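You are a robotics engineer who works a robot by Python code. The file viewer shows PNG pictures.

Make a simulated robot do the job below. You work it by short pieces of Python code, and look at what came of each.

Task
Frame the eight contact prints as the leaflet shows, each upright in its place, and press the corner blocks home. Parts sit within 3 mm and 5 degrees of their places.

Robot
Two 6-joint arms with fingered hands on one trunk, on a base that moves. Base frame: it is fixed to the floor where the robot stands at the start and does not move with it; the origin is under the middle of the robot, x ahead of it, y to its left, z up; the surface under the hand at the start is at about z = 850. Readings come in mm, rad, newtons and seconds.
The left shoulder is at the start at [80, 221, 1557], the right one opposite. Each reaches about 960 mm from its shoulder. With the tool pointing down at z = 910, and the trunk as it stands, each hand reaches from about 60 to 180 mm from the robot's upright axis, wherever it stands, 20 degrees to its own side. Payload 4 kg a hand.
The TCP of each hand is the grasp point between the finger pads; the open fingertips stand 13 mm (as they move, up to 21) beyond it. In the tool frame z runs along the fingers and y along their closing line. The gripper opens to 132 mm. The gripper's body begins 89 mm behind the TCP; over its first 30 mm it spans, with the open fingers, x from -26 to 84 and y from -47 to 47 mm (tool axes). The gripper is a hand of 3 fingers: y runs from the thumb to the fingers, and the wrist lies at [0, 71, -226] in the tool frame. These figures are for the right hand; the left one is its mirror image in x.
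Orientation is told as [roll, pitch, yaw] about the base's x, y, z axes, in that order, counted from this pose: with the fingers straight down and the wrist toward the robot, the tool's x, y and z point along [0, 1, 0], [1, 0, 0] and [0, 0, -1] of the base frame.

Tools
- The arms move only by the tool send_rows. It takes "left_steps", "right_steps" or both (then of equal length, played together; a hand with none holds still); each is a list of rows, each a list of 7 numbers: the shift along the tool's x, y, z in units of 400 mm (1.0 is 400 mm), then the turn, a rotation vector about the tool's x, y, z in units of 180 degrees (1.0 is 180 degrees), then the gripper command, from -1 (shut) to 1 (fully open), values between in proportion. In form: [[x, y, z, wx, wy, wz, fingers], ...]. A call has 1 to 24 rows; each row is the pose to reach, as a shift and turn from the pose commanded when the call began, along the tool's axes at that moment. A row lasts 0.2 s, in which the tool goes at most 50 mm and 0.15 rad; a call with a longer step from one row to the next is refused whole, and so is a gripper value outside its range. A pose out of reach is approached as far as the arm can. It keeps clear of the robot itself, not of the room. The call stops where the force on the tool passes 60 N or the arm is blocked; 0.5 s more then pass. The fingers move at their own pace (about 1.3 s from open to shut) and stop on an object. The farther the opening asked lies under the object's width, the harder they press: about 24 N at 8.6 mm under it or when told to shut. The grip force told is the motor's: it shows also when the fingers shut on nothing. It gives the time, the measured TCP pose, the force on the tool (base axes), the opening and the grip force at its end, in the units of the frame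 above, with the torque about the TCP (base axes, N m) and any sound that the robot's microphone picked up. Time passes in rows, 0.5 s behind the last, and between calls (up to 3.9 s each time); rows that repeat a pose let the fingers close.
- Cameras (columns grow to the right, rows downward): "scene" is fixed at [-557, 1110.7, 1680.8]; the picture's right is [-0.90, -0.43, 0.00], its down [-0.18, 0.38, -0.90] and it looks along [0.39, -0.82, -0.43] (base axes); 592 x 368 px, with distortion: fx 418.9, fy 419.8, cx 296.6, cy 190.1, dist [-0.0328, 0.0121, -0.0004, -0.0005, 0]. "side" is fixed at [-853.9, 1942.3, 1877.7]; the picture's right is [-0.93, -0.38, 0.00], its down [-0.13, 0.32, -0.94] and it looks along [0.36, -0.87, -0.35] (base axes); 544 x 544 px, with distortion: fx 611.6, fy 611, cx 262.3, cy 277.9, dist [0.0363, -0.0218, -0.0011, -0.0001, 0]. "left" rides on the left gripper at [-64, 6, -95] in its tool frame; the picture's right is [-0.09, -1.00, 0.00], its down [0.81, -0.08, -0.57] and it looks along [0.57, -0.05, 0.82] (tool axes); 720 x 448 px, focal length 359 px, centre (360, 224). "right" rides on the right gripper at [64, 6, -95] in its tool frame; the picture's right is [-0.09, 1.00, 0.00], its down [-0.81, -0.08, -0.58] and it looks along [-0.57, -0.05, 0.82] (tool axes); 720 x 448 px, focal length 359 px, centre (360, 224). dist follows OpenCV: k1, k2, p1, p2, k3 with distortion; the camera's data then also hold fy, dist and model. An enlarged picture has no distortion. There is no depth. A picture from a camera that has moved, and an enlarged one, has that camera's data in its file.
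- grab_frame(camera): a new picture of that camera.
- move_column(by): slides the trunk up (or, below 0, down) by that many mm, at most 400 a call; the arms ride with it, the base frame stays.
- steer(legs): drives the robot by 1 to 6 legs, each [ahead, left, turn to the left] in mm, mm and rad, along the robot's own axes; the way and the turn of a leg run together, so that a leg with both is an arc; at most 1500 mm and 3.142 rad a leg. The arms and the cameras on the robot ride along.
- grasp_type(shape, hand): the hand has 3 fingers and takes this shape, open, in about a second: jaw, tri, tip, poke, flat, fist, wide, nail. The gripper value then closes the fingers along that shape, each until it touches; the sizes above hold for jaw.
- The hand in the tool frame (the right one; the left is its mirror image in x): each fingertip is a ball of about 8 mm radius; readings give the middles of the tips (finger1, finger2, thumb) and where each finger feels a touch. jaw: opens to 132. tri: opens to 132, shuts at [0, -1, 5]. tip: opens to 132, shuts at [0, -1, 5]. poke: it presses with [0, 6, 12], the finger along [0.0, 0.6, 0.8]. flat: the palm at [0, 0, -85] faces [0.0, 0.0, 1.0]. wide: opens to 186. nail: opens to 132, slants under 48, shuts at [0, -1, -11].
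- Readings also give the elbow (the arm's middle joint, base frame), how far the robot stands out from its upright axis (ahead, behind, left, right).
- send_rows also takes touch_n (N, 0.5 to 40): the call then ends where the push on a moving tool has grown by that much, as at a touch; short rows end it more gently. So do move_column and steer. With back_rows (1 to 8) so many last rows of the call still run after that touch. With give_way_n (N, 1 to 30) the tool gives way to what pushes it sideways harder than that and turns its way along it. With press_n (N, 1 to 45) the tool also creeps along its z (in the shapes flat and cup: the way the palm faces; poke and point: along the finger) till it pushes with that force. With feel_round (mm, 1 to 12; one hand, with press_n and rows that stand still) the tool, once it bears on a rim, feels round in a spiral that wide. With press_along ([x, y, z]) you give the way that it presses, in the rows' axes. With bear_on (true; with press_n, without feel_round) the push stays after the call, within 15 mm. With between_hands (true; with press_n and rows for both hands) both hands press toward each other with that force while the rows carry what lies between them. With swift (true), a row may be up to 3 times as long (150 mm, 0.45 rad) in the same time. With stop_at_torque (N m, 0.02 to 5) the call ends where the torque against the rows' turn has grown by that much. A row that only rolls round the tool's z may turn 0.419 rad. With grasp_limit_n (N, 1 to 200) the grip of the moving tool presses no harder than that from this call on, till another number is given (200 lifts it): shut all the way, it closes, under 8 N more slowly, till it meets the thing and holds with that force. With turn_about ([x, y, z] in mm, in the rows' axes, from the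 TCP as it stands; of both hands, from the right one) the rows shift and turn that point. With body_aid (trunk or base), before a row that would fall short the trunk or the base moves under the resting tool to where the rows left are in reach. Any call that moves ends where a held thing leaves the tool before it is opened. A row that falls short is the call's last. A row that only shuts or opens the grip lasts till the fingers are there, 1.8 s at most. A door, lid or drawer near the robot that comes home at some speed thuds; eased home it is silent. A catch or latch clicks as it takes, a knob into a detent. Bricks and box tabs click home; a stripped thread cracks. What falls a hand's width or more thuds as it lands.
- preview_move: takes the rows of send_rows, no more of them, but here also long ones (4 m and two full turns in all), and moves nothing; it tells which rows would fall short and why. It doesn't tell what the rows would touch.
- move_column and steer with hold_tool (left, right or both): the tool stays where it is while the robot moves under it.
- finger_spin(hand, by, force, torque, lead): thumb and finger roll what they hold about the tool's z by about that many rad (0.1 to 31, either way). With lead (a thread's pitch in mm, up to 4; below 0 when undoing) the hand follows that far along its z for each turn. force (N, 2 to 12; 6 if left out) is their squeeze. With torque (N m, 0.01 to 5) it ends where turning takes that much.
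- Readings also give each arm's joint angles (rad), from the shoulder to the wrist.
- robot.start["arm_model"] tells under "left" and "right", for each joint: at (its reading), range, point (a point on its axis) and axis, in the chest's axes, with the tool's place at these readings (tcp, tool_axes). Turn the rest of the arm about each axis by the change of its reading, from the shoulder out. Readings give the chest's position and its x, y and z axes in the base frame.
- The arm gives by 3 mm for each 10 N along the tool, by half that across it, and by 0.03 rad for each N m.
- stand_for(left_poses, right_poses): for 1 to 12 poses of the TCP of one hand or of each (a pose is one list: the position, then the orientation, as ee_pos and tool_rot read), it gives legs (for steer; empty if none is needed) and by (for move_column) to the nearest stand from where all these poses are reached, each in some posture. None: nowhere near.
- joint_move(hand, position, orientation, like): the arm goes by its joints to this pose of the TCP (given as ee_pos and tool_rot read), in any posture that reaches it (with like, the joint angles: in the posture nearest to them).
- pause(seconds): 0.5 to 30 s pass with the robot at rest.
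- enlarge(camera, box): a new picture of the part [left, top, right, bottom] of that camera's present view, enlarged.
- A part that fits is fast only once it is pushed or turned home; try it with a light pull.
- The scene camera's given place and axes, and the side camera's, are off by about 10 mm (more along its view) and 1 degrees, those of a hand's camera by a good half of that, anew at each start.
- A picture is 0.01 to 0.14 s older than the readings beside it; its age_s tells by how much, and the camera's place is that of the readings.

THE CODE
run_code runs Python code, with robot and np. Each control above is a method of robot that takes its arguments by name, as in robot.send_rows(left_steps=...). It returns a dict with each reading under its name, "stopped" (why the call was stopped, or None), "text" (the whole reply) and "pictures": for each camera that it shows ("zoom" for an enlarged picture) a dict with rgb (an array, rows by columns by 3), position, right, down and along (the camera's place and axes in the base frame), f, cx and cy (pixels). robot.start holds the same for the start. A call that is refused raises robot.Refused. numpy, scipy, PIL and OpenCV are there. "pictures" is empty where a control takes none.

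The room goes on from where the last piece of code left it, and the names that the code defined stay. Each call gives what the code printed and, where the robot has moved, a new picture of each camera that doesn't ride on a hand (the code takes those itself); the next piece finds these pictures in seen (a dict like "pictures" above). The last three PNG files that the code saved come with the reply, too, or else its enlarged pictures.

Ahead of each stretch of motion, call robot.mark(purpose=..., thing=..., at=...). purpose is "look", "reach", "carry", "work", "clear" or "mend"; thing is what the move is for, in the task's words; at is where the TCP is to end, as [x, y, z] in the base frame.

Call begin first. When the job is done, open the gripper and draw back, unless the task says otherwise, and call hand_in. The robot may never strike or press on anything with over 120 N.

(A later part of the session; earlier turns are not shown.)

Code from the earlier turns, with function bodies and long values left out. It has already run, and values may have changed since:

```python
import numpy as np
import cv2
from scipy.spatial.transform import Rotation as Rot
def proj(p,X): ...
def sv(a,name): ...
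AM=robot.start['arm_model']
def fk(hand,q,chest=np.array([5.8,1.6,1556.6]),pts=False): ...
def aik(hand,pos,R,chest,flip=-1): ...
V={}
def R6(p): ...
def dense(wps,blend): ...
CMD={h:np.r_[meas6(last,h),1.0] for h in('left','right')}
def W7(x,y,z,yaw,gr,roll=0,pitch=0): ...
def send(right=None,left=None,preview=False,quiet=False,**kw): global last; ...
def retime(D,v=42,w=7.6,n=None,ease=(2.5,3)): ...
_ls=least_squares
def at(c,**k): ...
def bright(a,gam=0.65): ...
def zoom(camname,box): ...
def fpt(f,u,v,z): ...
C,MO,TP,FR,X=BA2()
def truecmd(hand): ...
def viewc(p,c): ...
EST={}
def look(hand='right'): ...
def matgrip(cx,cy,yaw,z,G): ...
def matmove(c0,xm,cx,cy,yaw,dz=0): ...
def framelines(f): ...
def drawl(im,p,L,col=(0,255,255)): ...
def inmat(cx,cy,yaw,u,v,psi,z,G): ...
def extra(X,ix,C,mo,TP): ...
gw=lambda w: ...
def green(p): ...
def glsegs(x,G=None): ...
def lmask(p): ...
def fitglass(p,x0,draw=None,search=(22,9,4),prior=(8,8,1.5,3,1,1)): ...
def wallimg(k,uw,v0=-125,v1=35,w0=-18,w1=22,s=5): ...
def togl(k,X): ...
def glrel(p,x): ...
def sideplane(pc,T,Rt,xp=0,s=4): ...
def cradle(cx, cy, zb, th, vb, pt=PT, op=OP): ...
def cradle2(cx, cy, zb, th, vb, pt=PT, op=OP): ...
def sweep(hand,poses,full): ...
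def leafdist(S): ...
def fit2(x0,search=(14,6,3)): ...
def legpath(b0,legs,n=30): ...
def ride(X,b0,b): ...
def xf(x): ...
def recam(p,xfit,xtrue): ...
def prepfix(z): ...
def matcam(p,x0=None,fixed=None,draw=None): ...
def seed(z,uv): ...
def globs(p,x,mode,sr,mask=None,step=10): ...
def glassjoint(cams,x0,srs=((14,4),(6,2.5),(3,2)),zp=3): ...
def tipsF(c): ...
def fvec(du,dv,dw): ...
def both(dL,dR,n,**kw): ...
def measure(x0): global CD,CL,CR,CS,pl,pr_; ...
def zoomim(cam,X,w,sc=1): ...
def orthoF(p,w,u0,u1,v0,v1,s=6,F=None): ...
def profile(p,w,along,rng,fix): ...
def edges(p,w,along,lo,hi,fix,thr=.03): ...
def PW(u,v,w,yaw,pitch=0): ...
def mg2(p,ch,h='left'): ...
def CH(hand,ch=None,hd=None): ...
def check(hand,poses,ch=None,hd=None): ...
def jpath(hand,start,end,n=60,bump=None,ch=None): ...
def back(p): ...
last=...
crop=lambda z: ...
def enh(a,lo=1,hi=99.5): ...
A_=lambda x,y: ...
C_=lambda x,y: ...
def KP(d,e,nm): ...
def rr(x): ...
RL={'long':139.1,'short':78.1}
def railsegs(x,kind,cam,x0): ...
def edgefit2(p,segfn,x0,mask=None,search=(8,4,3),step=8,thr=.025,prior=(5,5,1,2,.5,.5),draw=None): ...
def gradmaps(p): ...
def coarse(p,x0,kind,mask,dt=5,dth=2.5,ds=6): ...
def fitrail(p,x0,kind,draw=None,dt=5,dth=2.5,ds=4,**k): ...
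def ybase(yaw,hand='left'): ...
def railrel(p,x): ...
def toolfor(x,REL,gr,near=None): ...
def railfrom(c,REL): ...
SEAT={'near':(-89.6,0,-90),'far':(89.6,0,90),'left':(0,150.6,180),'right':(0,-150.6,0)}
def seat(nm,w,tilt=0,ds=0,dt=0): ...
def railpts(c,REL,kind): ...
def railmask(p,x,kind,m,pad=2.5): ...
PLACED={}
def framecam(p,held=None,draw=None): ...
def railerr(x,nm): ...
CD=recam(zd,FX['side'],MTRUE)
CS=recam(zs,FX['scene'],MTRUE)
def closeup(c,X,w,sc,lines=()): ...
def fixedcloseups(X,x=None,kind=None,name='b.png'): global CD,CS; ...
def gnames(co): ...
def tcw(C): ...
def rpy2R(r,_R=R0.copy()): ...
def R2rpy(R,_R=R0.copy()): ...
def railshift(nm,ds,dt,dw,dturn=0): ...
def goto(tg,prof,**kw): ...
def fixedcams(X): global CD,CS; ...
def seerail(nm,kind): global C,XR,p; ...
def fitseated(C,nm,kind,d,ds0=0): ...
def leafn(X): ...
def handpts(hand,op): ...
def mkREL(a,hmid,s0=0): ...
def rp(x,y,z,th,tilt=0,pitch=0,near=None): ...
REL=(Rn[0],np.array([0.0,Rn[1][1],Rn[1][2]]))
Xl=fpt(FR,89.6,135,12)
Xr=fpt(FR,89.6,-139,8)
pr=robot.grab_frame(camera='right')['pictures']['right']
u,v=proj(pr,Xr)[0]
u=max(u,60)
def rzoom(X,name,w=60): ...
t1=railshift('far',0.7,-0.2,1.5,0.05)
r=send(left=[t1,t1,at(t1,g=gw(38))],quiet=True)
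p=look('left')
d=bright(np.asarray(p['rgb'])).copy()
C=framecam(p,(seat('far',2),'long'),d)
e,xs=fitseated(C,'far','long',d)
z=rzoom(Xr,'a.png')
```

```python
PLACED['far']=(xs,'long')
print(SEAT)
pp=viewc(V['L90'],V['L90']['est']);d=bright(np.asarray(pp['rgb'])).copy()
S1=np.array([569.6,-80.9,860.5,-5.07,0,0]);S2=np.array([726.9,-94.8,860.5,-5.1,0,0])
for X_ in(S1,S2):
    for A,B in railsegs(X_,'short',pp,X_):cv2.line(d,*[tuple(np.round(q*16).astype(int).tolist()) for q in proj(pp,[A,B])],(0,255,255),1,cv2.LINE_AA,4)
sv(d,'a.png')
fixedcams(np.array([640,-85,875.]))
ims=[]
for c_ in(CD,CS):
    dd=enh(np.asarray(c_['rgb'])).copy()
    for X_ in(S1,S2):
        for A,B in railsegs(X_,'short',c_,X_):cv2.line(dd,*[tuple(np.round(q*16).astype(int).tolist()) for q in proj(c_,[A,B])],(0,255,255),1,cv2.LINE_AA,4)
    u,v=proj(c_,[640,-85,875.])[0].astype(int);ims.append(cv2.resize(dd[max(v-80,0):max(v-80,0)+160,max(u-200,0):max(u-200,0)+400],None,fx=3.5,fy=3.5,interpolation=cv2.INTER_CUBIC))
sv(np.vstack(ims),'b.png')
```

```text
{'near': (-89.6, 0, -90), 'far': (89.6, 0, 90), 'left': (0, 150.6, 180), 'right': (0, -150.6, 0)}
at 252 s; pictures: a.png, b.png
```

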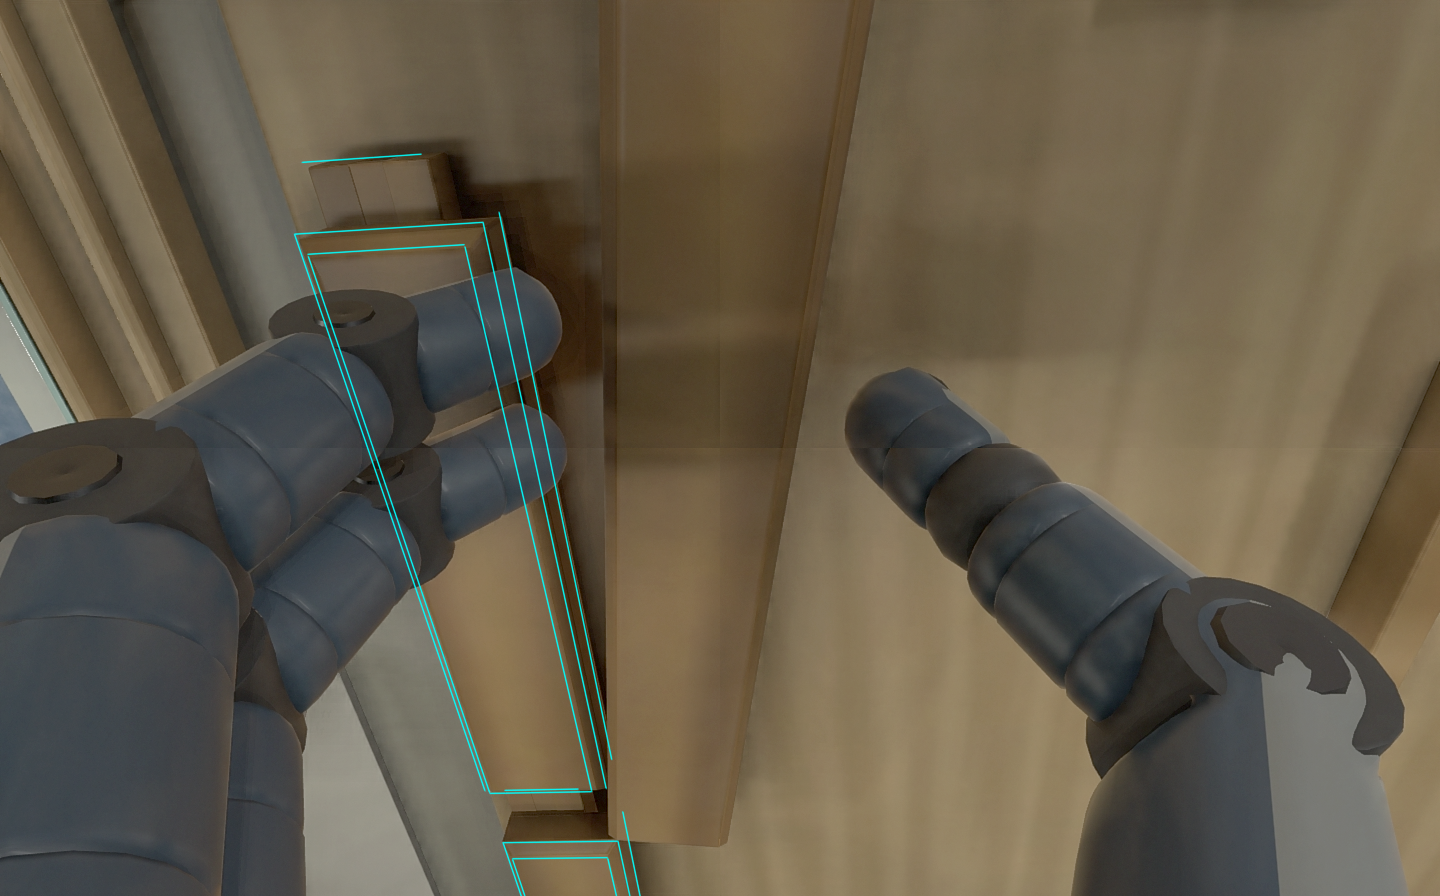

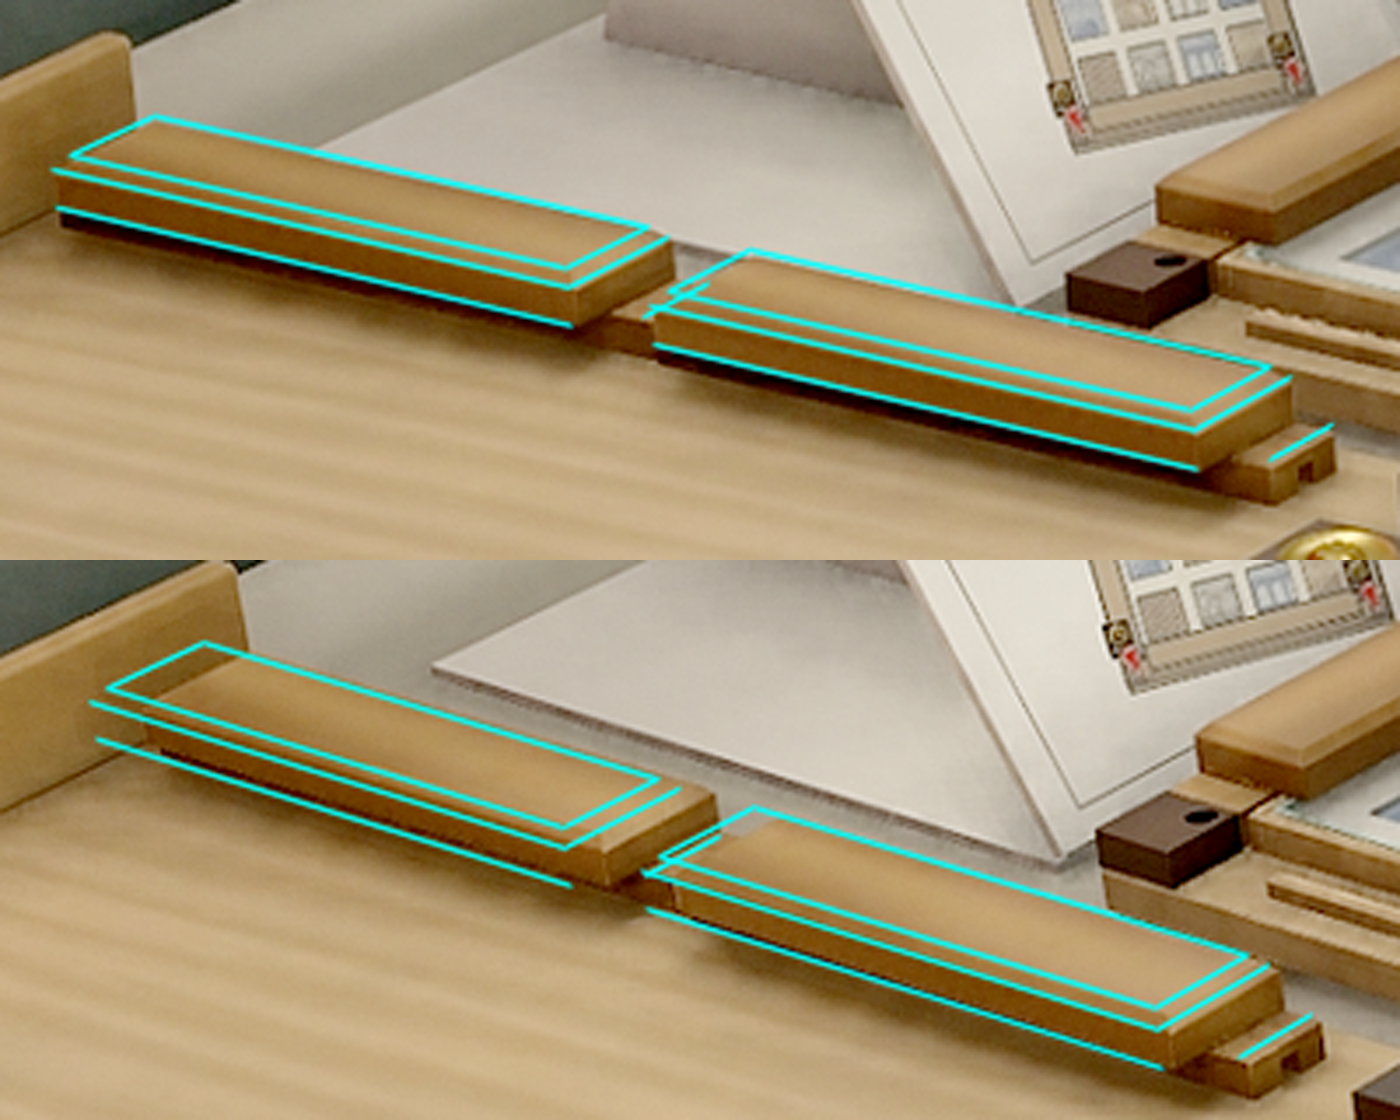

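```python
S1=np.array([569.8,-79.7,860.5,-5.07,0,0])
def mkREL2(a,hmid,s0=0):
    a=np.radians(a);s_=np.array([1.,0,0]);t_=np.array([0,-np.cos(a),np.sin(a)]);Rr=np.stack([s_,t_,np.cross(s_,t_)],1)
    return Rr,np.array([0,-0.1,4.3])-Rr@[s0,5.35,hmid]
RW=mkREL2(0,14.1)
g1=toolfor(S1,RW,gw(44),-95);print(np.round(g1,1))
pl=toolfor(seat('left',14,4),RW,gw(15),84);print(np.round(pl,1))
for z in(1400,1429,1460,1490):
    ch=[last['chest position'][0],last['chest position'][1],z]
    print(z,check('left',[g1,at(g1,z=915),pl,toolfor(seat('left',2,4),RW,0,84)],ch))
print(last['chest position'],last['left_joint angles'])
ch=CH('left')
for q_ in(g1,at(g1,z=915),pl):print(np.round(aik('left',q_[:3],R6(q_),ch)[0],2))
print([j['range'] for j in robot.start['arm_model']['left']['joints']] if 'joints' in robot.start['arm_model']['left'] else robot.start['arm_model']['left'].keys())
```

```text
[570.3 -74.5 878.9   0.    0.  -95.1  -0.5]
[ 482.3 -132.1  894.6    0.     4.    84.2   -0.8]
1400 0.09/1.27 0.02/1.36 0.33/1.71 0.36/1.69
1429 0.15/1.19 0.07/1.29 0.39/1.65 0.41/1.62
1460 0.23/1.09 0.14/1.21 0.45/1.57 0.48/1.53
1490 0.31/0.97 0.21/1.11 0.52/1.48 0.54/1.44
[-24.6, -133.0, 1427.3] [-0.627, 0.492, 0.0, 1.187, -0.384, -1.155, -2.48]
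[-0.43  0.46  0.    1.2  -0.69 -1.86 -1.37]
[-0.43  0.47  0.    1.3  -0.71 -1.94 -1.44]
[-0.29  0.17  0.    1.65  0.76 -1.62  1.88]
dict_keys(['at', 'range', 'point', 'axis', 'slides', 'tcp', 'tool_axes'])
at 252 s; pictures: none, as the robot has not moved
```

```python
c=CMD['left'].copy()
off=np.array([0.8,0.9,1.0])
tg=g1.copy();tg[:3]-=off;tg[2]+=1.5
w1=c.copy();w1[2]+=26;w1[0]-=1
w2=W7(535,-215,916,-158,gw(44))
w3=at(tg,z=910);w3[5]=-98
P_=retime(dense([c,w1,w2,w3,tg],[8,50,14]),v=30,w=7,ease=(3,4))
def clear(P_,held=None):
    out=[]
    for q in P_:
        hp=np.array([q[:3]+R6(q)@v for v in handpts('left',max((q[6]+1)*93,29))]);a=leafdist(hp).min()
        if held:
            rp_=railpts(q,REL,held);out.append((round(a),round(leafdist(rp_).min()),round(rp_[:,2].min())))
        else:out.append((round(a),round(hp[:,2].min())))
    return out
print(len(P_));print(np.round(P_[:,:6],1));print(clear(P_));print(check('left',P_))
```

```text
18
[[ 552.3 -282.9  890.3   -0.2   -3.  -185.6]
 [ 551.8 -282.8  904.9   -0.2   -3.  -185.6]
 [ 548.4 -270.2  912.3   -0.2   -2.5 -180.5]
 [ 544.4 -253.6  913.4   -0.1   -1.7 -173.7]
 [ 541.  -237.1  914.4   -0.1   -1.1 -166.9]
 [ 539.9 -220.7  914.8   -0.    -0.6 -160.2]
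 [ 540.5 -204.6  914.9   -0.    -0.3 -153.4]
 [ 542.5 -188.6  914.7   -0.    -0.1 -146.6]
 [ 545.5 -172.7  914.2   -0.    -0.  -139.8]
 [ 549.3 -156.9  913.5    0.     0.  -133. ]
 [ 553.2 -141.1  912.8    0.     0.  -126.2]
 [ 557.1 -125.3  912.1    0.     0.  -119.4]
 [ 561.1 -109.5  911.5    0.     0.  -112.6]
 [ 565.   -93.7  910.8    0.     0.  -105.9]
 [ 568.2  -80.3  908.     0.     0.   -99.9]
 [ 569.5  -75.4  894.     0.     0.   -96.5]
 [ 569.5  -75.4  883.     0.     0.   -95.4]
 [ 569.5  -75.4  879.4    0.     0.   -95.1]]
[(12, 875), (19, 889), (27, 897), (33, 898), (39, 900), (44, 900), (46, 900), (47, 900), (48, 899), (49, 899), (53, 898), (59, 897), (53, 896), (48, 896), (46, 893), (41, 879), (37, 868), (36, 864)]
0.52/1.18 0.5/1.22 0.58/1.29 0.67/1.34 0.64/1.38 0.58/1.41 0.53/1.42 0.47/1.42 0.42/1.41 0.36/1.4 0.31/1.39 0.26/1.37 0.21/1.35 0.16/1.33 0.12/1.3 0.13/1.25 0.14/1.21 0.15/1.2
at 252 s; pictures: none, as the robot has not moved
```

```python
robot.mark(purpose='reach',thing='short rail',at=[float(v) for v in g1[:3]])
P_=retime(dense([c,w1,w2,w3,tg],[8,50,10]),v=28,w=7,ease=(3,5))
r=send(left=list(P_),quiet=True);print(len(P_),r['stopped'],r['left_contact_force'])
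if r['stopped']:truecmd('left')
p=look('left');d=bright(np.asarray(p['rgb'])).copy()
x,info=fitrail(p,S1,'short',d,dt=3,dth=1.5,ds=3,prior=(3,3,1.,2,.3,.2),search=(4,3,2.5));print(np.round(S1,1),np.round(x,2),info)
Rn=railrel(p,x);sv(d,'a.png');XS=x
fixedcloseups(np.array([570,-75,875.]))
```

```text
left meas-cmd [ 0.44  1.87  0.   -0.06 -0.17 -0.1 ]
19 None [0.5, 0.7, 0.3]
L98 read-cmd [0.4 1.9 0. ] [-2.9  1.3 -1.7] cam-cmd [ 0.8  1.4 -0.3] [-2.2  1.2  0.2]
[569.8 -79.7 860.5  -5.1   0.    0. ] [568.47 -80.65 860.06  -5.03  -0.89   0.28] [(0, 39, 0.3), (1, 41, -0.0), (2, 38, 0.7), (3, 40, -0.2), (4, 9, -0.3)]
tips in rail frame [[-11.1, -23.7, 14.3], [13.1, -23.5, 14.8], [0.3, 38.0, 15.2]] rail in tool [-0.93  6.81 19.24] s axis [ 1.     -0.0014  0.0041] t axis [-0.0014 -0.9999  0.0131]
at 256 s; pictures: scene, side, a.png, b.png
```

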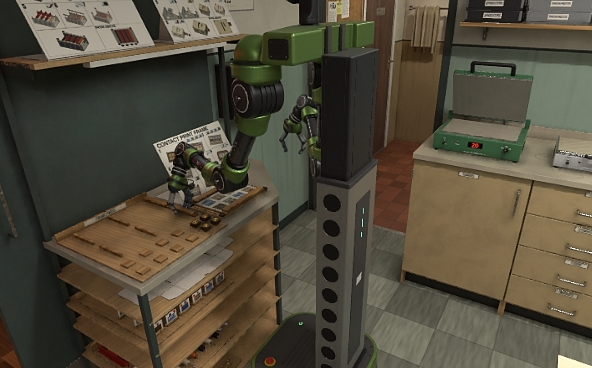

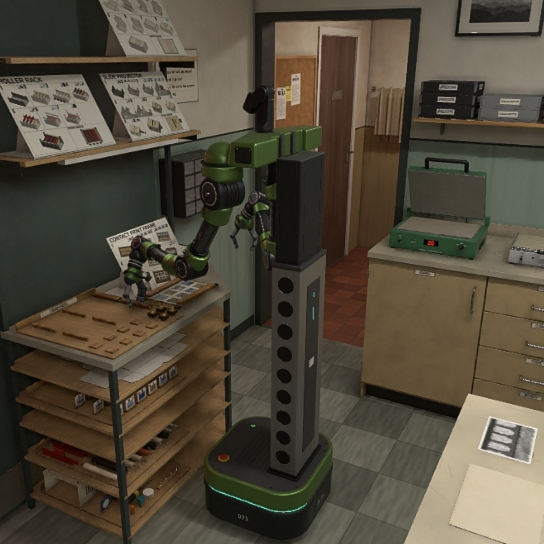

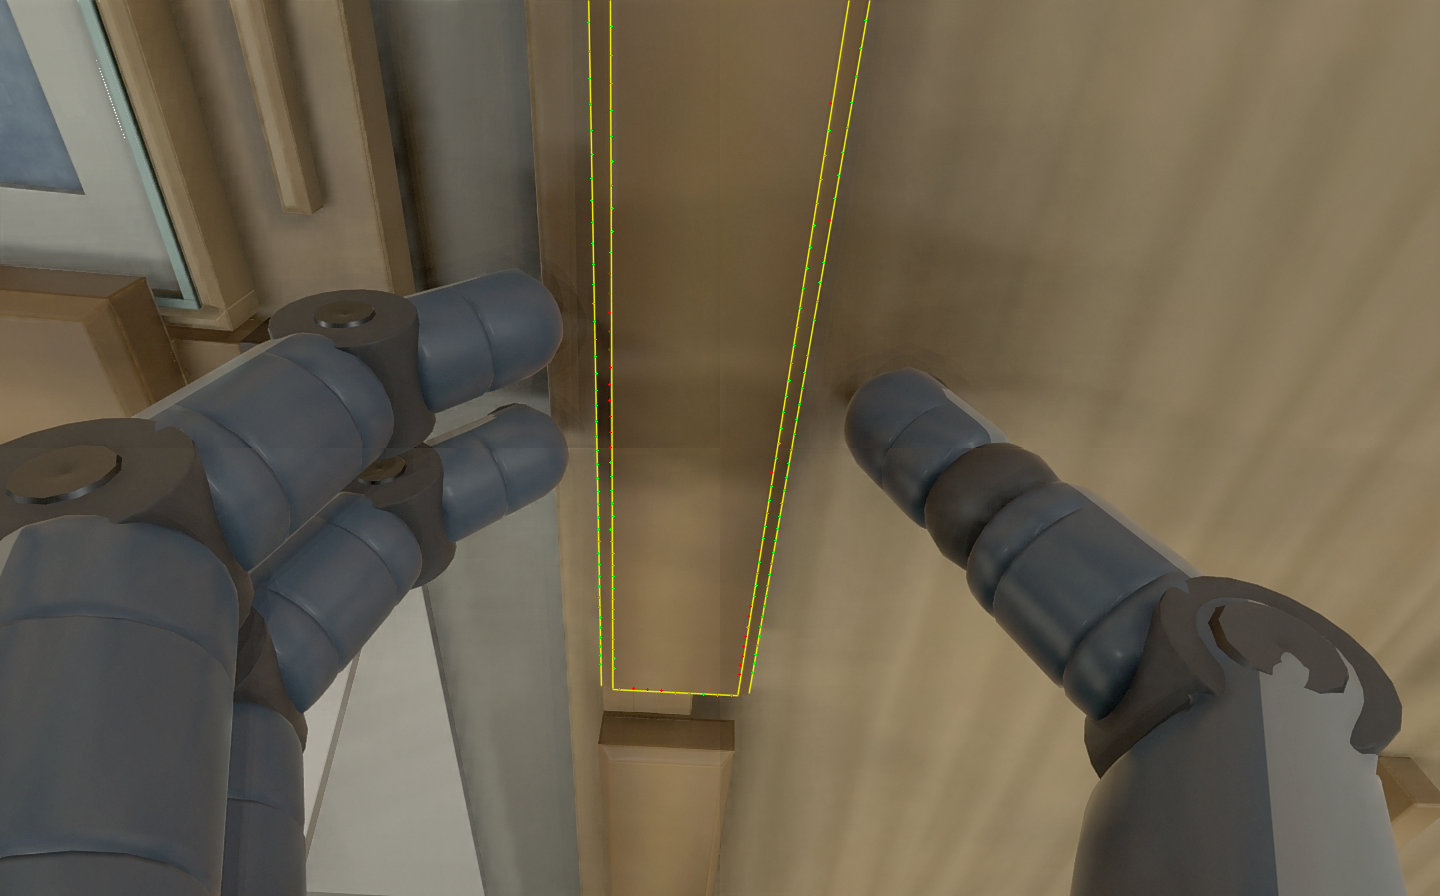

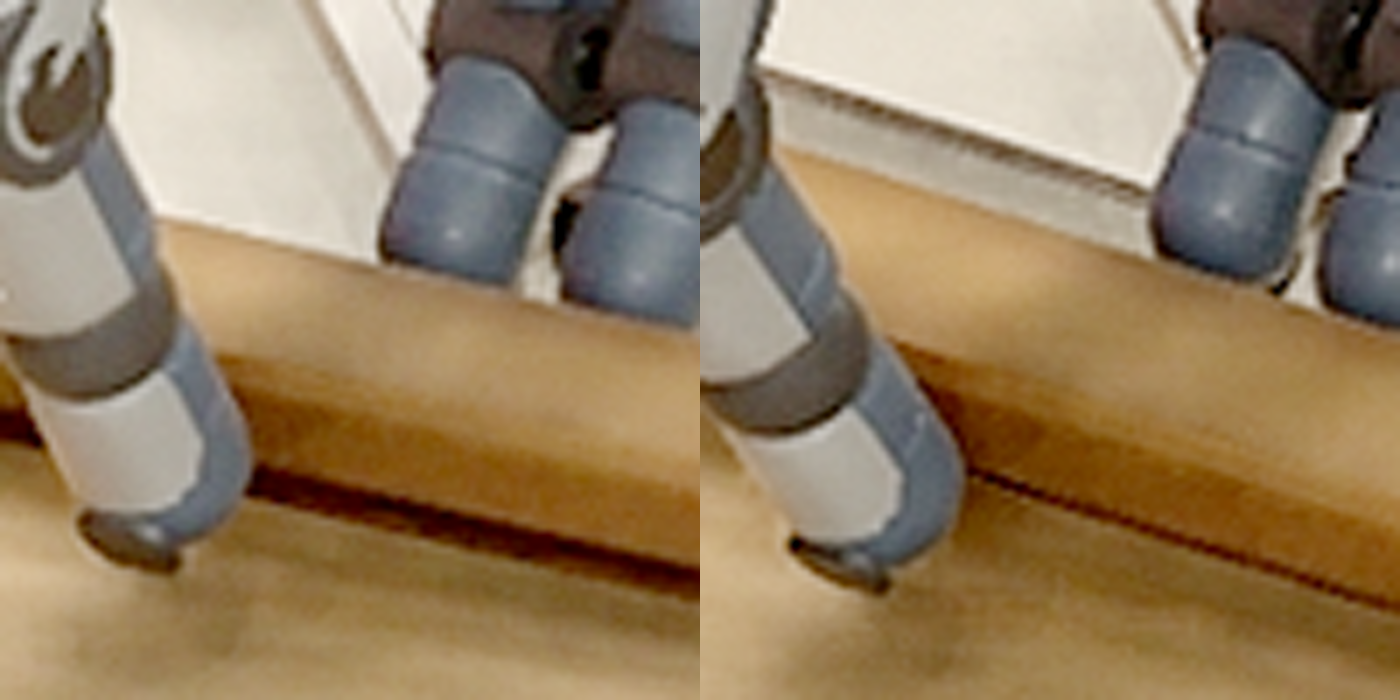

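```python
c=CMD['left'].copy();c2=c.copy();c2[:3]+=R6(c)@[-0.5,1.2,0.6]
r=send(left=[at(c2,g=gw(40)),at(c2,g=gw(34)),at(c2,g=gw(15))],grasp_limit_n=16,quiet=True);print(r['stopped'],r['left_contact_force'],r['left_gripper_width'],r['left_grip_force'])
if r['stopped']:truecmd('left')
p=look('left');d=bright(np.asarray(p['rgb'])).copy()
x0=XS.copy();x0[4:]=0
x,info=fitrail(p,x0,'short',d,dt=3,dth=1.5,ds=3,prior=(3,3,1.,2,.3,.1),search=(4,3,2.5));print(np.round(XS,1),np.round(x,2),info)
Rn=railrel(p,x);sv(d,'a.png');XS2=x
fixedcloseups(np.array([570,-75,875.]))
```

```text
left meas-cmd [-0.66  0.72 -0.4  -0.06 -0.06 -0.1 ]
None [-1.2, -0.4, 0.5] 31.0 15.8
L99 read-cmd [-0.7  0.7 -0.4] [-0.9  1.1 -1.7] cam-cmd [-0.2  2.1 -0.4] [-1.4  0.4  0.2]
[568.5 -80.6 860.1  -5.   -0.9   0.3] [568.56 -81.63 860.69  -4.63  -0.21   0.11] [(0, 27, 0.5), (1, 26, -0.2), (2, 35, 0.4), (3, 32, -0.0), (4, 9, 0.0)]
tips in rail frame [[-12.5, -15.5, 13.5], [10.6, -15.5, 13.2], [-0.5, 26.6, 16.2]] rail in tool [ 0.67  6.33 17.74] s axis [ 1.     -0.0083  0.0013] t axis [-0.0083 -1.      0.0027]
at 258 s; pictures: scene, side, a.png, b.png
```

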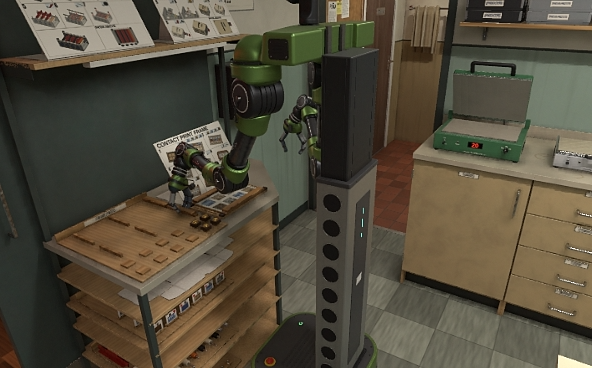

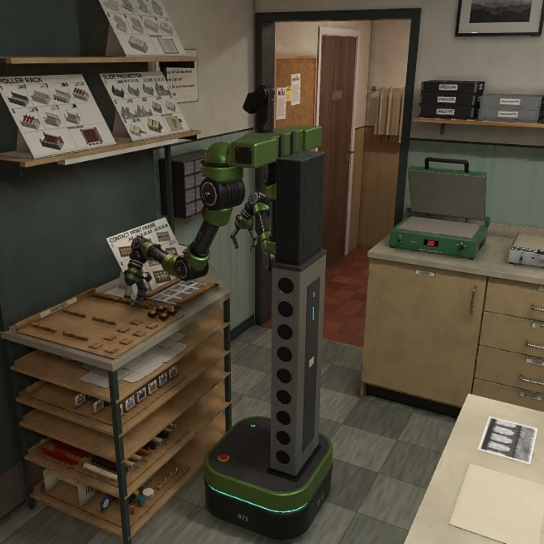

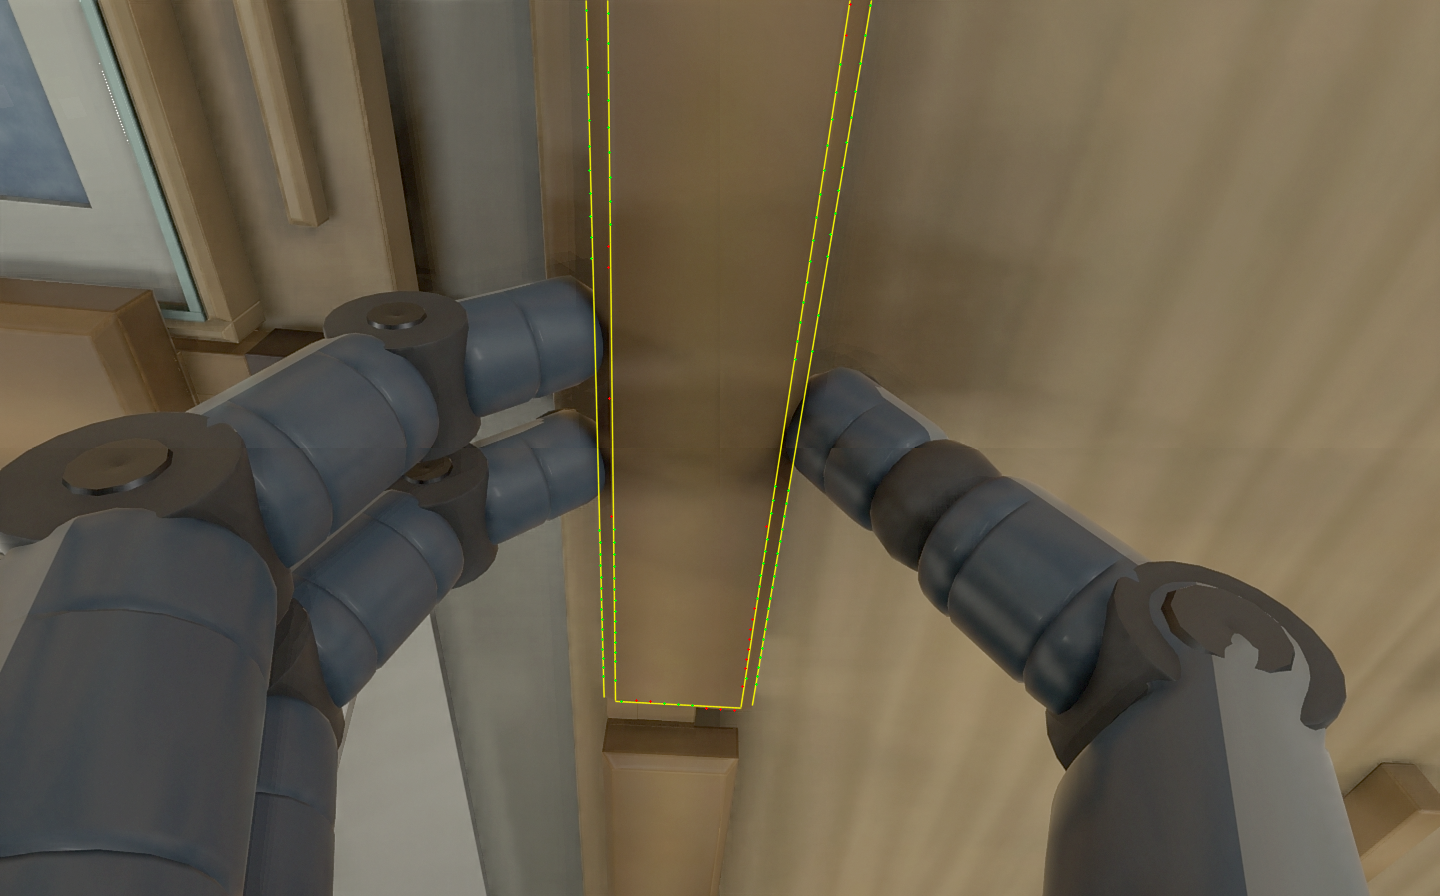

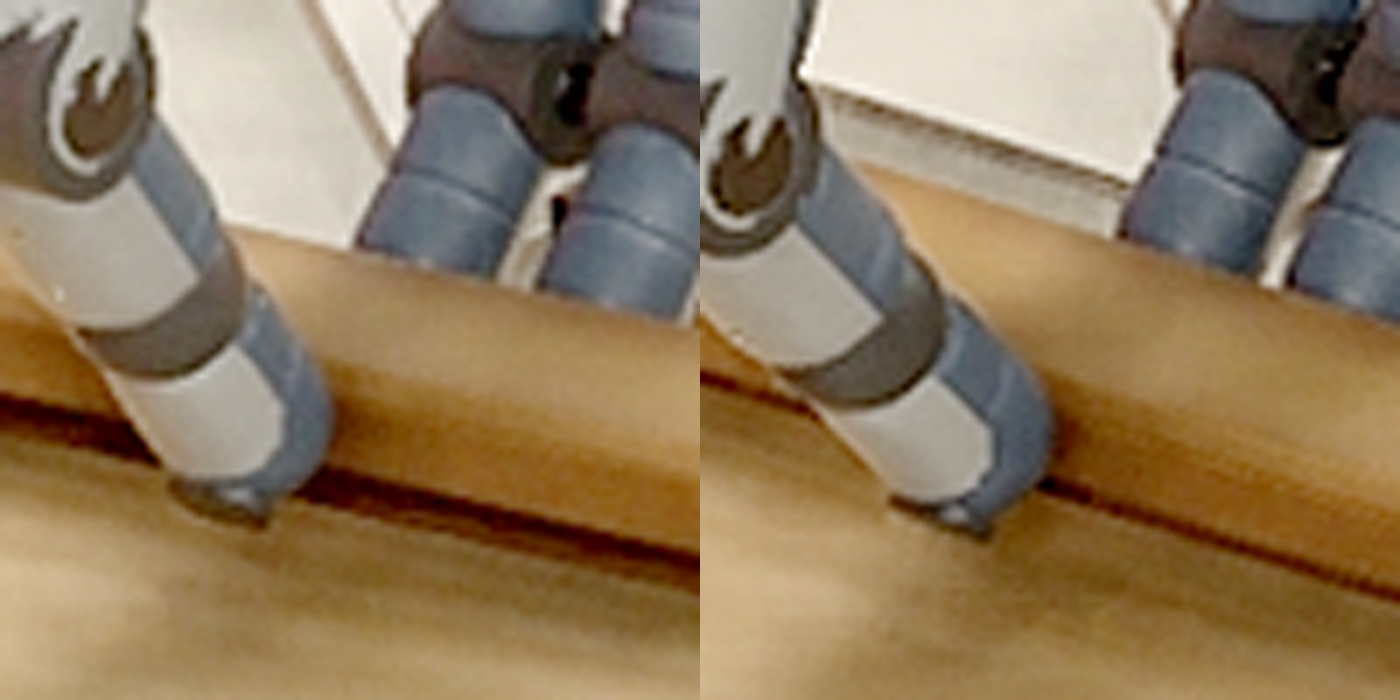

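```python
print(last['left_fingertips'])
REL=(Rn[0],np.array([0.6,6.2,18.1]))
c=CMD['left'].copy();gq=c[6]
hov=toolfor(seat('left',14,4),REL,gq,84);print(np.round(hov,1))
a=at(c,z=c[2]+30);a[0]-=3
b=hov.copy();b[2]+=20
for bump in(0,-0.06,-0.12):
    J=jpath('left',a,b,n=13,bump=[0,0,0,0,0,bump,0])
    print(bump);print(np.round(J[:,:6],1));print(clear(J,'short'));print(check('left',J))
```

```text
[[-11.7, 21.9, 4.2], [11.4, 21.7, 4.5], [0.0, -20.3, 1.6]]
[ 482.8 -133.1  894.4    0.     4.2   83.8   -0.8]
0
[[ 565.9  -76.5  908.8    0.     0.   -95.1]
 [ 582.8  -94.7  902.6    8.1   -7.7  -84.2]
 [ 598.3 -108.3  901.9   13.3  -16.6  -72.7]
 [ 611.1 -116.5  904.7   15.1  -25.5  -59.9]
 [ 619.9 -119.2  908.8   13.   -33.5  -44.7]
 [ 623.7 -117.4  912.3    6.8  -39.1  -26.4]
 [ 621.5 -112.8  913.9   -2.2  -40.9   -5.7]
 [ 612.8 -107.5  913.   -11.   -38.2   14.9]
 [ 597.5 -103.7  910.2  -16.6  -31.8   32.8]
 [ 575.8 -103.6  906.7  -18.   -23.1   47.7]
 [ 548.6 -108.3  904.6  -15.5  -13.4   60.5]
 [ 517.1 -118.3  906.4   -9.4   -4.    72.2]
 [ 482.8 -133.1  914.4    0.     4.2   83.8]]
[(53, 43, 891), (27, 31, 874), (12, 17, 867), (8, 8, 869), (2, 1, 878), (7, 0, 889), (13, 1, 894), (24, 0, 884), (36, 2, 874), (48, 1, 867), (62, 11, 866), (82, 30, 875), (103, 57, 895)]
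0.08/1.29 0.1/1.33 0.12/1.36 0.15/1.39 0.17/1.43 0.19/1.46 0.21/1.49 0.24/1.53 0.26/1.56 0.28/1.59 0.3/1.62 0.32/1.65 0.34/1.69
-0.06
[[ 565.9  -76.5  908.8    0.     0.   -95.1]
 [ 578.9  -93.4  902.4    7.3   -7.4  -83.5]
 [ 591.4 -105.6  900.9   11.9  -15.6  -71.5]
 [ 601.8 -112.5  902.4   13.4  -23.7  -58.4]
 [ 608.9 -114.5  905.1   11.5  -30.8  -43.3]
 [ 611.7 -112.5  907.6    6.4  -35.8  -25.8]
 [ 609.2 -108.1  908.8   -1.1  -37.6   -6.5]
 [ 600.9 -103.3  908.2   -8.6  -35.5   12.9]
 [ 586.6 -100.2  906.2  -13.8  -30.1   30.6]
 [ 566.7 -100.5  903.9  -15.6  -22.3   45.8]
 [ 541.9 -105.9  903.   -13.8  -13.3   59.2]
 [ 513.4 -116.8  905.7   -8.5   -4.2   71.6]
 [ 482.8 -133.1  914.4    0.     4.2   83.8]]
[(53, 43, 891), (30, 34, 874), (16, 23, 868), (15, 13, 869), (5, 9, 875), (3, 3, 884), (14, 2, 890), (27, 0, 881), (40, 3, 872), (53, 1, 866), (66, 14, 867), (85, 33, 876), (103, 57, 895)]
0.08/1.29 0.08/1.33 0.09/1.36 0.1/1.39 0.12/1.43 0.13/1.46 0.15/1.49 0.18/1.53 0.2/1.56 0.23/1.59 0.27/1.62 0.3/1.65 0.34/1.69
-0.12
[[ 565.9  -76.5  908.8    0.     0.   -95.1]
 [ 575.1  -92.1  902.3    6.5   -7.   -82.8]
 [ 584.4 -102.9  900.    10.4  -14.5  -70.3]
 [ 592.3 -108.6  900.4   11.7  -21.8  -56.9]
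 [ 597.7 -109.8  902.    10.2  -28.1  -42. ]
 [ 599.4 -107.6  903.6    6.   -32.5  -25.3]
 [ 596.6 -103.4  904.4   -0.   -34.2   -7.2]
 [ 588.7  -99.   904.1   -6.3  -32.8   11.2]
 [ 575.6  -96.4  902.8  -11.1  -28.4   28.5]
 [ 557.6  -97.3  901.4  -13.1  -21.5   44. ]
 [ 535.3 -103.3  901.5  -12.   -13.2   57.9]
 [ 509.8 -115.3  905.1   -7.7   -4.3   70.9]
 [ 482.8 -133.1  914.4    0.     4.2   83.8]]
[(53, 43, 891), (33, 36, 875), (21, 29, 868), (19, 20, 868), (13, 17, 873), (10, 11, 880), (19, 10, 887), (32, 4, 879), (45, 3, 872), (58, 7, 867), (71, 18, 867), (88, 35, 876), (103, 57, 895)]
0.08/1.29 0.06/1.33 0.06/1.36 0.06/1.39 0.06/1.43 0.07/1.46 0.09/1.49 0.12/1.53 0.15/1.56 0.19/1.59 0.23/1.62 0.29/1.65 0.34/1.69
at 258 s; pictures: none, as the robot has not moved
```

```python
from scipy.optimize import minimize
def turnpath(a,b,n=25,held='short',zmin=895,bulge=(-25,0),mg=.08):
    ch=CH('left');out=[]
    for t in np.linspace(0,1,n):
        q=a+(b-a)*t;q[:2]+=np.array(bulge)*4*t*(1-t)
        z0=q[2]
        for it in range(4):
            best=None
            for lean in np.arange(0,50,1.):
                R=Rot.from_rotvec(np.radians(lean)*AX).as_matrix()@R6(q)
                if aik('left',q[:3],R,ch)[1]>=mg:break
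            e=np.degrees(R2rpy(R));e[2]+=360*np.round((q[5]-e[2])/360);w=np.r_[q[:3],e,q[6]]
            low=railpts(w,REL,held)[:,2].min()
            q[2]=max(z0,q[2]+zmin-low)
        out.append((lean,w))
    return out
hd=np.radians(-5);AX=-np.array([-np.sin(hd),np.cos(hd),0])
o=turnpath(a,b,13)
for l,w in o:print(l,np.round(w[:6],1),clear([w],'short'),check('left',[w]))
```

```text
3.0 [565.9 -76.5 917.1   3.    0.  -95.1] [(56, 43, 895)] 0.08/1.36
26.0 [551.3 -81.2 944.4  25.2  -6.1 -81.5] [(75, 67, 895)] 0.08/1.69
39.0 [538.1 -85.9 952.4  35.  -17.6 -70.6] [(90, 92, 895)] 0.09/1.81
45.0 [526.3 -90.7 948.5  35.1 -28.9 -59.4] [(99, 99, 895)] 0.09/1.86
47.0 [515.9 -95.4 938.8  28.  -37.9 -44.9] [(101, 101, 895)] 0.1/1.89
45.0 [ 506.9 -100.1  925.7   14.6  -41.3  -25.9] [(100, 100, 895)] 0.09/1.88
41.0 [ 499.3 -104.8  911.6    0.6  -38.9   -5.8] [(96, 96, 895)] 0.08/1.86
39.0 [ 493.1 -109.5  924.3  -10.9  -35.2   12.5] [(106, 100, 895)] 0.08/1.9
35.0 [ 488.2 -114.2  934.3  -18.3  -27.4   28.3] [(113, 100, 895)] 0.09/1.92
26.0 [ 484.8 -118.9  936.8  -18.4  -15.4   41.1] [(115, 91, 895)] 0.09/1.88
10.0 [ 482.7 -123.6  924.8   -8.5   -1.7   53.8] [(109, 69, 895)] 0.08/1.71
0.0 [ 482.1 -128.4  914.1    0.     3.8   68.9] [(98, 56, 895)] 0.17/1.61
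0.0 [ 482.8 -133.1  914.4    0.     4.2   83.8] [(103, 57, 895)] 0.34/1.69
at 258 s; pictures: none, as the robot has not moved
```

```python
def jpath2(start,end,B1,B2,n=25):
    ch=CH('left');qa,_=aik('left',start[:3],R6(start),ch);qb,_=aik('left',end[:3],R6(end),ch);out=[];prev=start[5];Q=[]
    for t in np.linspace(0,1,n):
        q=qa+(qb-qa)*t+np.array(B1)*np.sin(np.pi*t)+np.array(B2)*np.sin(3*np.pi*t);Q.append(q)
        p_,R=fk('left',q,ch);e=np.degrees(R2rpy(R));e[2]+=360*np.round((prev-e[2])/360);prev=e[2]
        out.append(np.r_[p_,e,start[6]+(end[6]-start[6])*t])
    out=np.array(out);t=np.linspace(0,1,n)[:,None]
    return out+(start-out[0])*(1-t)+(end-out[-1])*t,np.array(Q)
RG=np.array(AM['left']['range']);print(np.round(RG,2).tolist())
Rr_=REL
def rpts_fast(w,kind='short'):
    L=RL[kind];Q=np.array([[s_,t_,h] for s_ in(-L,L) for t_,h in((-10,0),(10,0),(21,9),(21,19),(-10,19))]);return w[:3]+(Q@REL[0].T+REL[1])@R6(w).T
def cost(v):
    B1=[v[0],v[1],0,v[2],0,v[3],0];B2=[0,v[4],0,v[5],0,v[6],0]
    J,Q=jpath2(a,b,B1,B2,17)
    low=np.array([rpts_fast(w)[:,2].min() for w in J]);lf=np.array([leafdist(rpts_fast(w)).min() for w in J])
    L=np.linalg.norm(np.diff(J[:,:3],axis=0),axis=1)
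    return np.r_[L*.25,np.maximum(0,893-low)[1:-1]*2,np.maximum(0,45-lf)[1:-1],np.maximum(0,RG[5,0]+.075-Q[:,5])*1000,np.array(v[4:])*30]
a=at(c,z=c[2]+33);a[0]-=4
s=_ls(cost,np.zeros(7));v=s.x;print(np.round(v,3))
J,Q=jpath2(a,b,[v[0],v[1],0,v[2],0,v[3],0],[0,v[4],0,v[5],0,v[6],0],49)
for w in J[::3]:print(np.round(w[:6],1),clear([w],'short'),check('left',[w]))
```

```text
[[-1.87, 1.87], [-1.15, 2.16], [0.0, 0.0], [0.03, 2.57], [-2.86, 2.86], [-2.01, 2.01], [-3.0, 3.0]]
[-0.006 -0.33   0.49   0.112  0.024  0.049 -0.063]
[564.9 -76.5 911.8   0.    0.  -95.1] [(54, 43, 894)] 0.07/1.3
[571.9 -89.  921.8   9.5  -7.4 -87. ] [(46, 39, 891)] 0.07/1.45
[575.2 -97.2 934.3  16.7 -15.9 -79.7] [(45, 42, 895)] 0.09/1.59
[ 574.4 -101.5  943.9   21.5  -25.   -72.8] [(51, 50, 902)] 0.12/1.7
[ 570.4 -102.4  948.3   23.6  -34.1  -65.2] [(58, 59, 907)] 0.18/1.78
[ 564.1 -100.8  947.8   22.4  -42.8  -55.5] [(67, 67, 910)] 0.24/1.84
[556.8 -97.  945.   16.6 -50.1 -41.8] [(76, 74, 914)] 0.3/1.88
[549.8 -91.9 942.7   5.4 -54.8 -23. ] [(81, 79, 922)] 0.36/1.91
[544.1 -86.7 943.3  -9.  -55.2  -0.9] [(88, 83, 918)] 0.39/1.94
[539.8 -83.1 947.3 -21.3 -51.3  19.2] [(95, 84, 912)] 0.39/1.96
[536.3 -82.3 953.6 -28.5 -44.3  34.3] [(102, 83, 910)] 0.37/1.98
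[532.6 -84.5 959.2 -30.9 -35.9  45. ] [(108, 81, 911)] 0.34/1.99
[527.7 -89.5 960.8 -29.8 -26.9  53. ] [(110, 77, 910)] 0.31/1.97
[520.8 -96.9 956.1 -25.9 -18.   59.9] [(110, 71, 906)] 0.29/1.94
[ 511.3 -106.7  944.6  -19.6   -9.4   66.8] [(108, 64, 901)] 0.3/1.87
[ 498.4 -118.7  928.9  -10.9   -1.8   74.7] [(107, 58, 896)] 0.31/1.79
[ 482.8 -133.1  914.4    0.     4.2   83.8] [(103, 57, 895)] 0.34/1.69
at 258 s; pictures: none, as the robot has not moved
```

```python
def cost(v):
    B1=[v[0],v[1],0,v[2],0,v[3],0];B2=[0,v[4],0,v[5],0,v[6],0]
    J,Q=jpath2(a,b,B1,B2,17)
    low=np.array([rpts_fast(w)[:,2].min() for w in J]);lf=np.array([leafdist(rpts_fast(w)).min() for w in J])
    L=np.linalg.norm(np.diff(J[:,:3],axis=0),axis=1);lean=np.array([np.degrees(np.arccos(-R6(w)[2,2])) for w in J])
    return np.r_[L*.25,np.maximum(0,893-low)[1:-1]*2,np.maximum(0,42-lf)[1:-1],np.maximum(0,RG[5,0]+.08-Q[1:,5])*1000,np.array(v[4:])*60,lean*.3]
s=_ls(cost,np.zeros(7));v=s.x;print(np.round(v,3))
J,Q=jpath2(a,b,[v[0],v[1],0,v[2],0,v[3],0],[0,v[4],0,v[5],0,v[6],0],49)
for w in J[::3]:print(np.round(w[:6],1),clear([w],'short'),check('left',[w]))
up=at(c,z=c[2]+24)
D=np.vstack([dense([c,up,J[0],J[2]],[3,6]),J[3:-2],dense([J[-2],J[-1],hov],[8])])
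P_=retime(D,v=20,w=7.0,ease=(3,4));print(len(P_))
print(clear(P_,'short'))
```

```text
[-0.024 -0.125  0.236 -0.095  0.004  0.049  0.016]
[564.9 -76.5 911.8   0.    0.  -95.1] [(54, 43, 894)] 0.07/1.3
[577.1 -93.2 919.6   8.5  -6.8 -87.2] [(38, 34, 890)] 0.08/1.4
[ 585.5 -105.9  929.2   14.5  -14.5  -79.3] [(31, 30, 893)] 0.08/1.49
[ 588.6 -113.7  935.7   17.5  -22.1  -70.9] [(30, 29, 897)] 0.08/1.56
[ 586.7 -116.6  936.1   17.3  -28.5  -61. ] [(31, 33, 899)] 0.08/1.6
[ 581.1 -115.6  930.7   14.5  -33.3  -49.4] [(35, 38, 898)] 0.08/1.63
[ 573.6 -112.   922.6   10.   -36.2  -36.4] [(42, 41, 895)] 0.08/1.65
[ 566.2 -107.4  915.8    4.7  -37.7  -22.5] [(44, 46, 895)] 0.09/1.67
[ 560.7 -103.3  913.7   -1.1  -38.1   -8.1] [(47, 46, 895)] 0.1/1.69
[ 557.5 -100.7  917.4   -7.3  -37.4    6.7] [(53, 44, 892)] 0.12/1.71
[555.7 -99.8 925.7 -13.6 -35.3  21.3] [(60, 42, 894)] 0.15/1.74
[ 553.4 -100.8  934.9  -18.8  -31.2   35. ] [(68, 41, 896)] 0.18/1.77
[ 548.4 -103.5  941.1  -21.6  -25.    46.9] [(76, 41, 898)] 0.22/1.79
[ 539.2 -108.   941.1  -21.1  -17.3   56.9] [(82, 42, 897)] 0.26/1.8
[ 524.8 -114.4  934.5  -17.    -9.3   65.8] [(89, 43, 894)] 0.29/1.78
[ 505.5 -122.7  924.    -9.8   -1.8   74.6] [(98, 47, 892)] 0.32/1.74
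[ 482.8 -133.1  914.4    0.     4.2   83.8] [(103, 57, 895)] 0.34/1.69
35
[(41, 43, 864), (45, 43, 874), (52, 43, 890), (46, 38, 891), (39, 34, 890), (34, 31, 891), (31, 30, 893), (30, 29, 895), (30, 29, 897), (31, 31, 899), (32, 35, 899), (35, 38, 898), (39, 40, 897), (44, 42, 895), (44, 45, 895), (45, 46, 895), (47, 46, 896), (50, 47, 893), (53, 44, 892), (57, 43, 893), (62, 42, 894), (66, 41, 896), (71, 41, 897), (75, 41, 898), (79, 42, 898), (82, 42, 897), (85, 42, 895), (89, 43, 894), (93, 45, 893), (98, 47, 892), (103, 51, 893), (104, 55, 894), (98, 52, 885), (94, 48, 878), (93, 47, 875)]
at 258 s; pictures: none, as the robot has not moved
```

```python
k=len(dense([c,up,J[0],J[2]],[3,6]))+21
Pa=retime(D[:k+1],v=22,w=8.0,ease=(3,1.5));Pb=retime(D[k:],v=22,w=8.0,ease=(1.5,4));print(len(Pa),len(Pb))
robot.mark(purpose='carry',thing='short rail',at=[float(v) for v in hov[:3]])
r=send(left=list(Pa),quiet=True);print(r['stopped'],r['left_contact_force'],r['left_gripper_width'],r['left_grip_force'],r['left_fingertips'])
if r['stopped'] is None and r['left_grip_force']>10:
    r=send(left=list(Pb),quiet=True);print(r['stopped'],r['left_contact_force'],r['left_gripper_width'],r['left_grip_force'],r['left_fingertips'])
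if r['stopped']:truecmd('left')
p=look('left');d=bright(np.asarray(p['rgb'])).copy()
x0=railfrom(EST['left'],REL)
x,info=fitrail(p,x0,'short',d,dt=2,dth=1,ds=3,prior=(2,2,1.,2,1,1),search=(4,3,2.5));print(np.round(x0,1),np.round(x,2),info)
Rn=railrel(p,x);sv(d,'c.png')
e=seerail('left','short')
Xl=fpt(FR,0,150,12);fixedcams(Xl);sv(np.vstack([closeup(c_,Xl,140,5)[0][450:950] for c_ in(CD,CS)]),'b.png')
```

```text
16 17
left meas-cmd [ 0.82  1.41 -1.    0.02 -0.04 -0.29]
None [0.5, 0.3, 0.6] 30.2 15.9 [[-11.8, 21.3, 5.1], [11.4, 21.2, 3.5], [-0.7, -21.0, 3.0]]
left meas-cmd [-0.07  1.17 -2.1  -0.16 -0.03 -0.23]
None [-0.6, -0.4, -0.2] 30.2 16.2 [[-11.8, 20.9, 3.9], [11.4, 21.2, 3.5], [0.2, -22.6, 3.3]]
L100 read-cmd [-0.1  1.2 -2.1] [ 0.2 -2.8 -3.9] cam-cmd [-1.8  3.4 -2.2] [ 0.1 -2.4 -3.2]
[ 481.9 -126.1  874.   174.1    4.     0.1] [ 481.86 -126.3   874.47  173.74    2.13    0.17] [(0, 27, -1.7), (1, 26, 0.1), (2, 32, 0.2), (3, 34, -0.2), (4, 9, 0.1)]
tips in rail frame [[-12.5, -15.4, 13.2], [10.7, -15.7, 13.6], [-0.4, 28.1, 15.3]] rail in tool [ 0.61  5.98 17.6 ] s axis [ 1.     -0.0025  0.0015] t axis [-0.0026 -0.9994  0.0349]
L101 read-cmd [-0.1  1.2 -2.1] [ 0.2 -2.8 -3.9] cam-cmd [-1.8  3.4 -2.2] [ 0.1 -2.4 -3.2]
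  mat [ 0.45  1.6  -0.27  0.14  0.14 -0.16] (120, 0.07, 1.0)
left: along 0.90 inward -0.32 up 11.95 | turn -0.32 tilt 4.12 pitch -0.03
  fit [(0, 28, -1.5), (1, 26, -0.3), (2, 36, 0.8), (3, 34, -0.1)]
left: along 0.91 inward 0.39 up 12.00 | turn -0.62 tilt 4.12 pitch 0.01
at 265 s; pictures: scene, side, c.png, a.png, b.png
```

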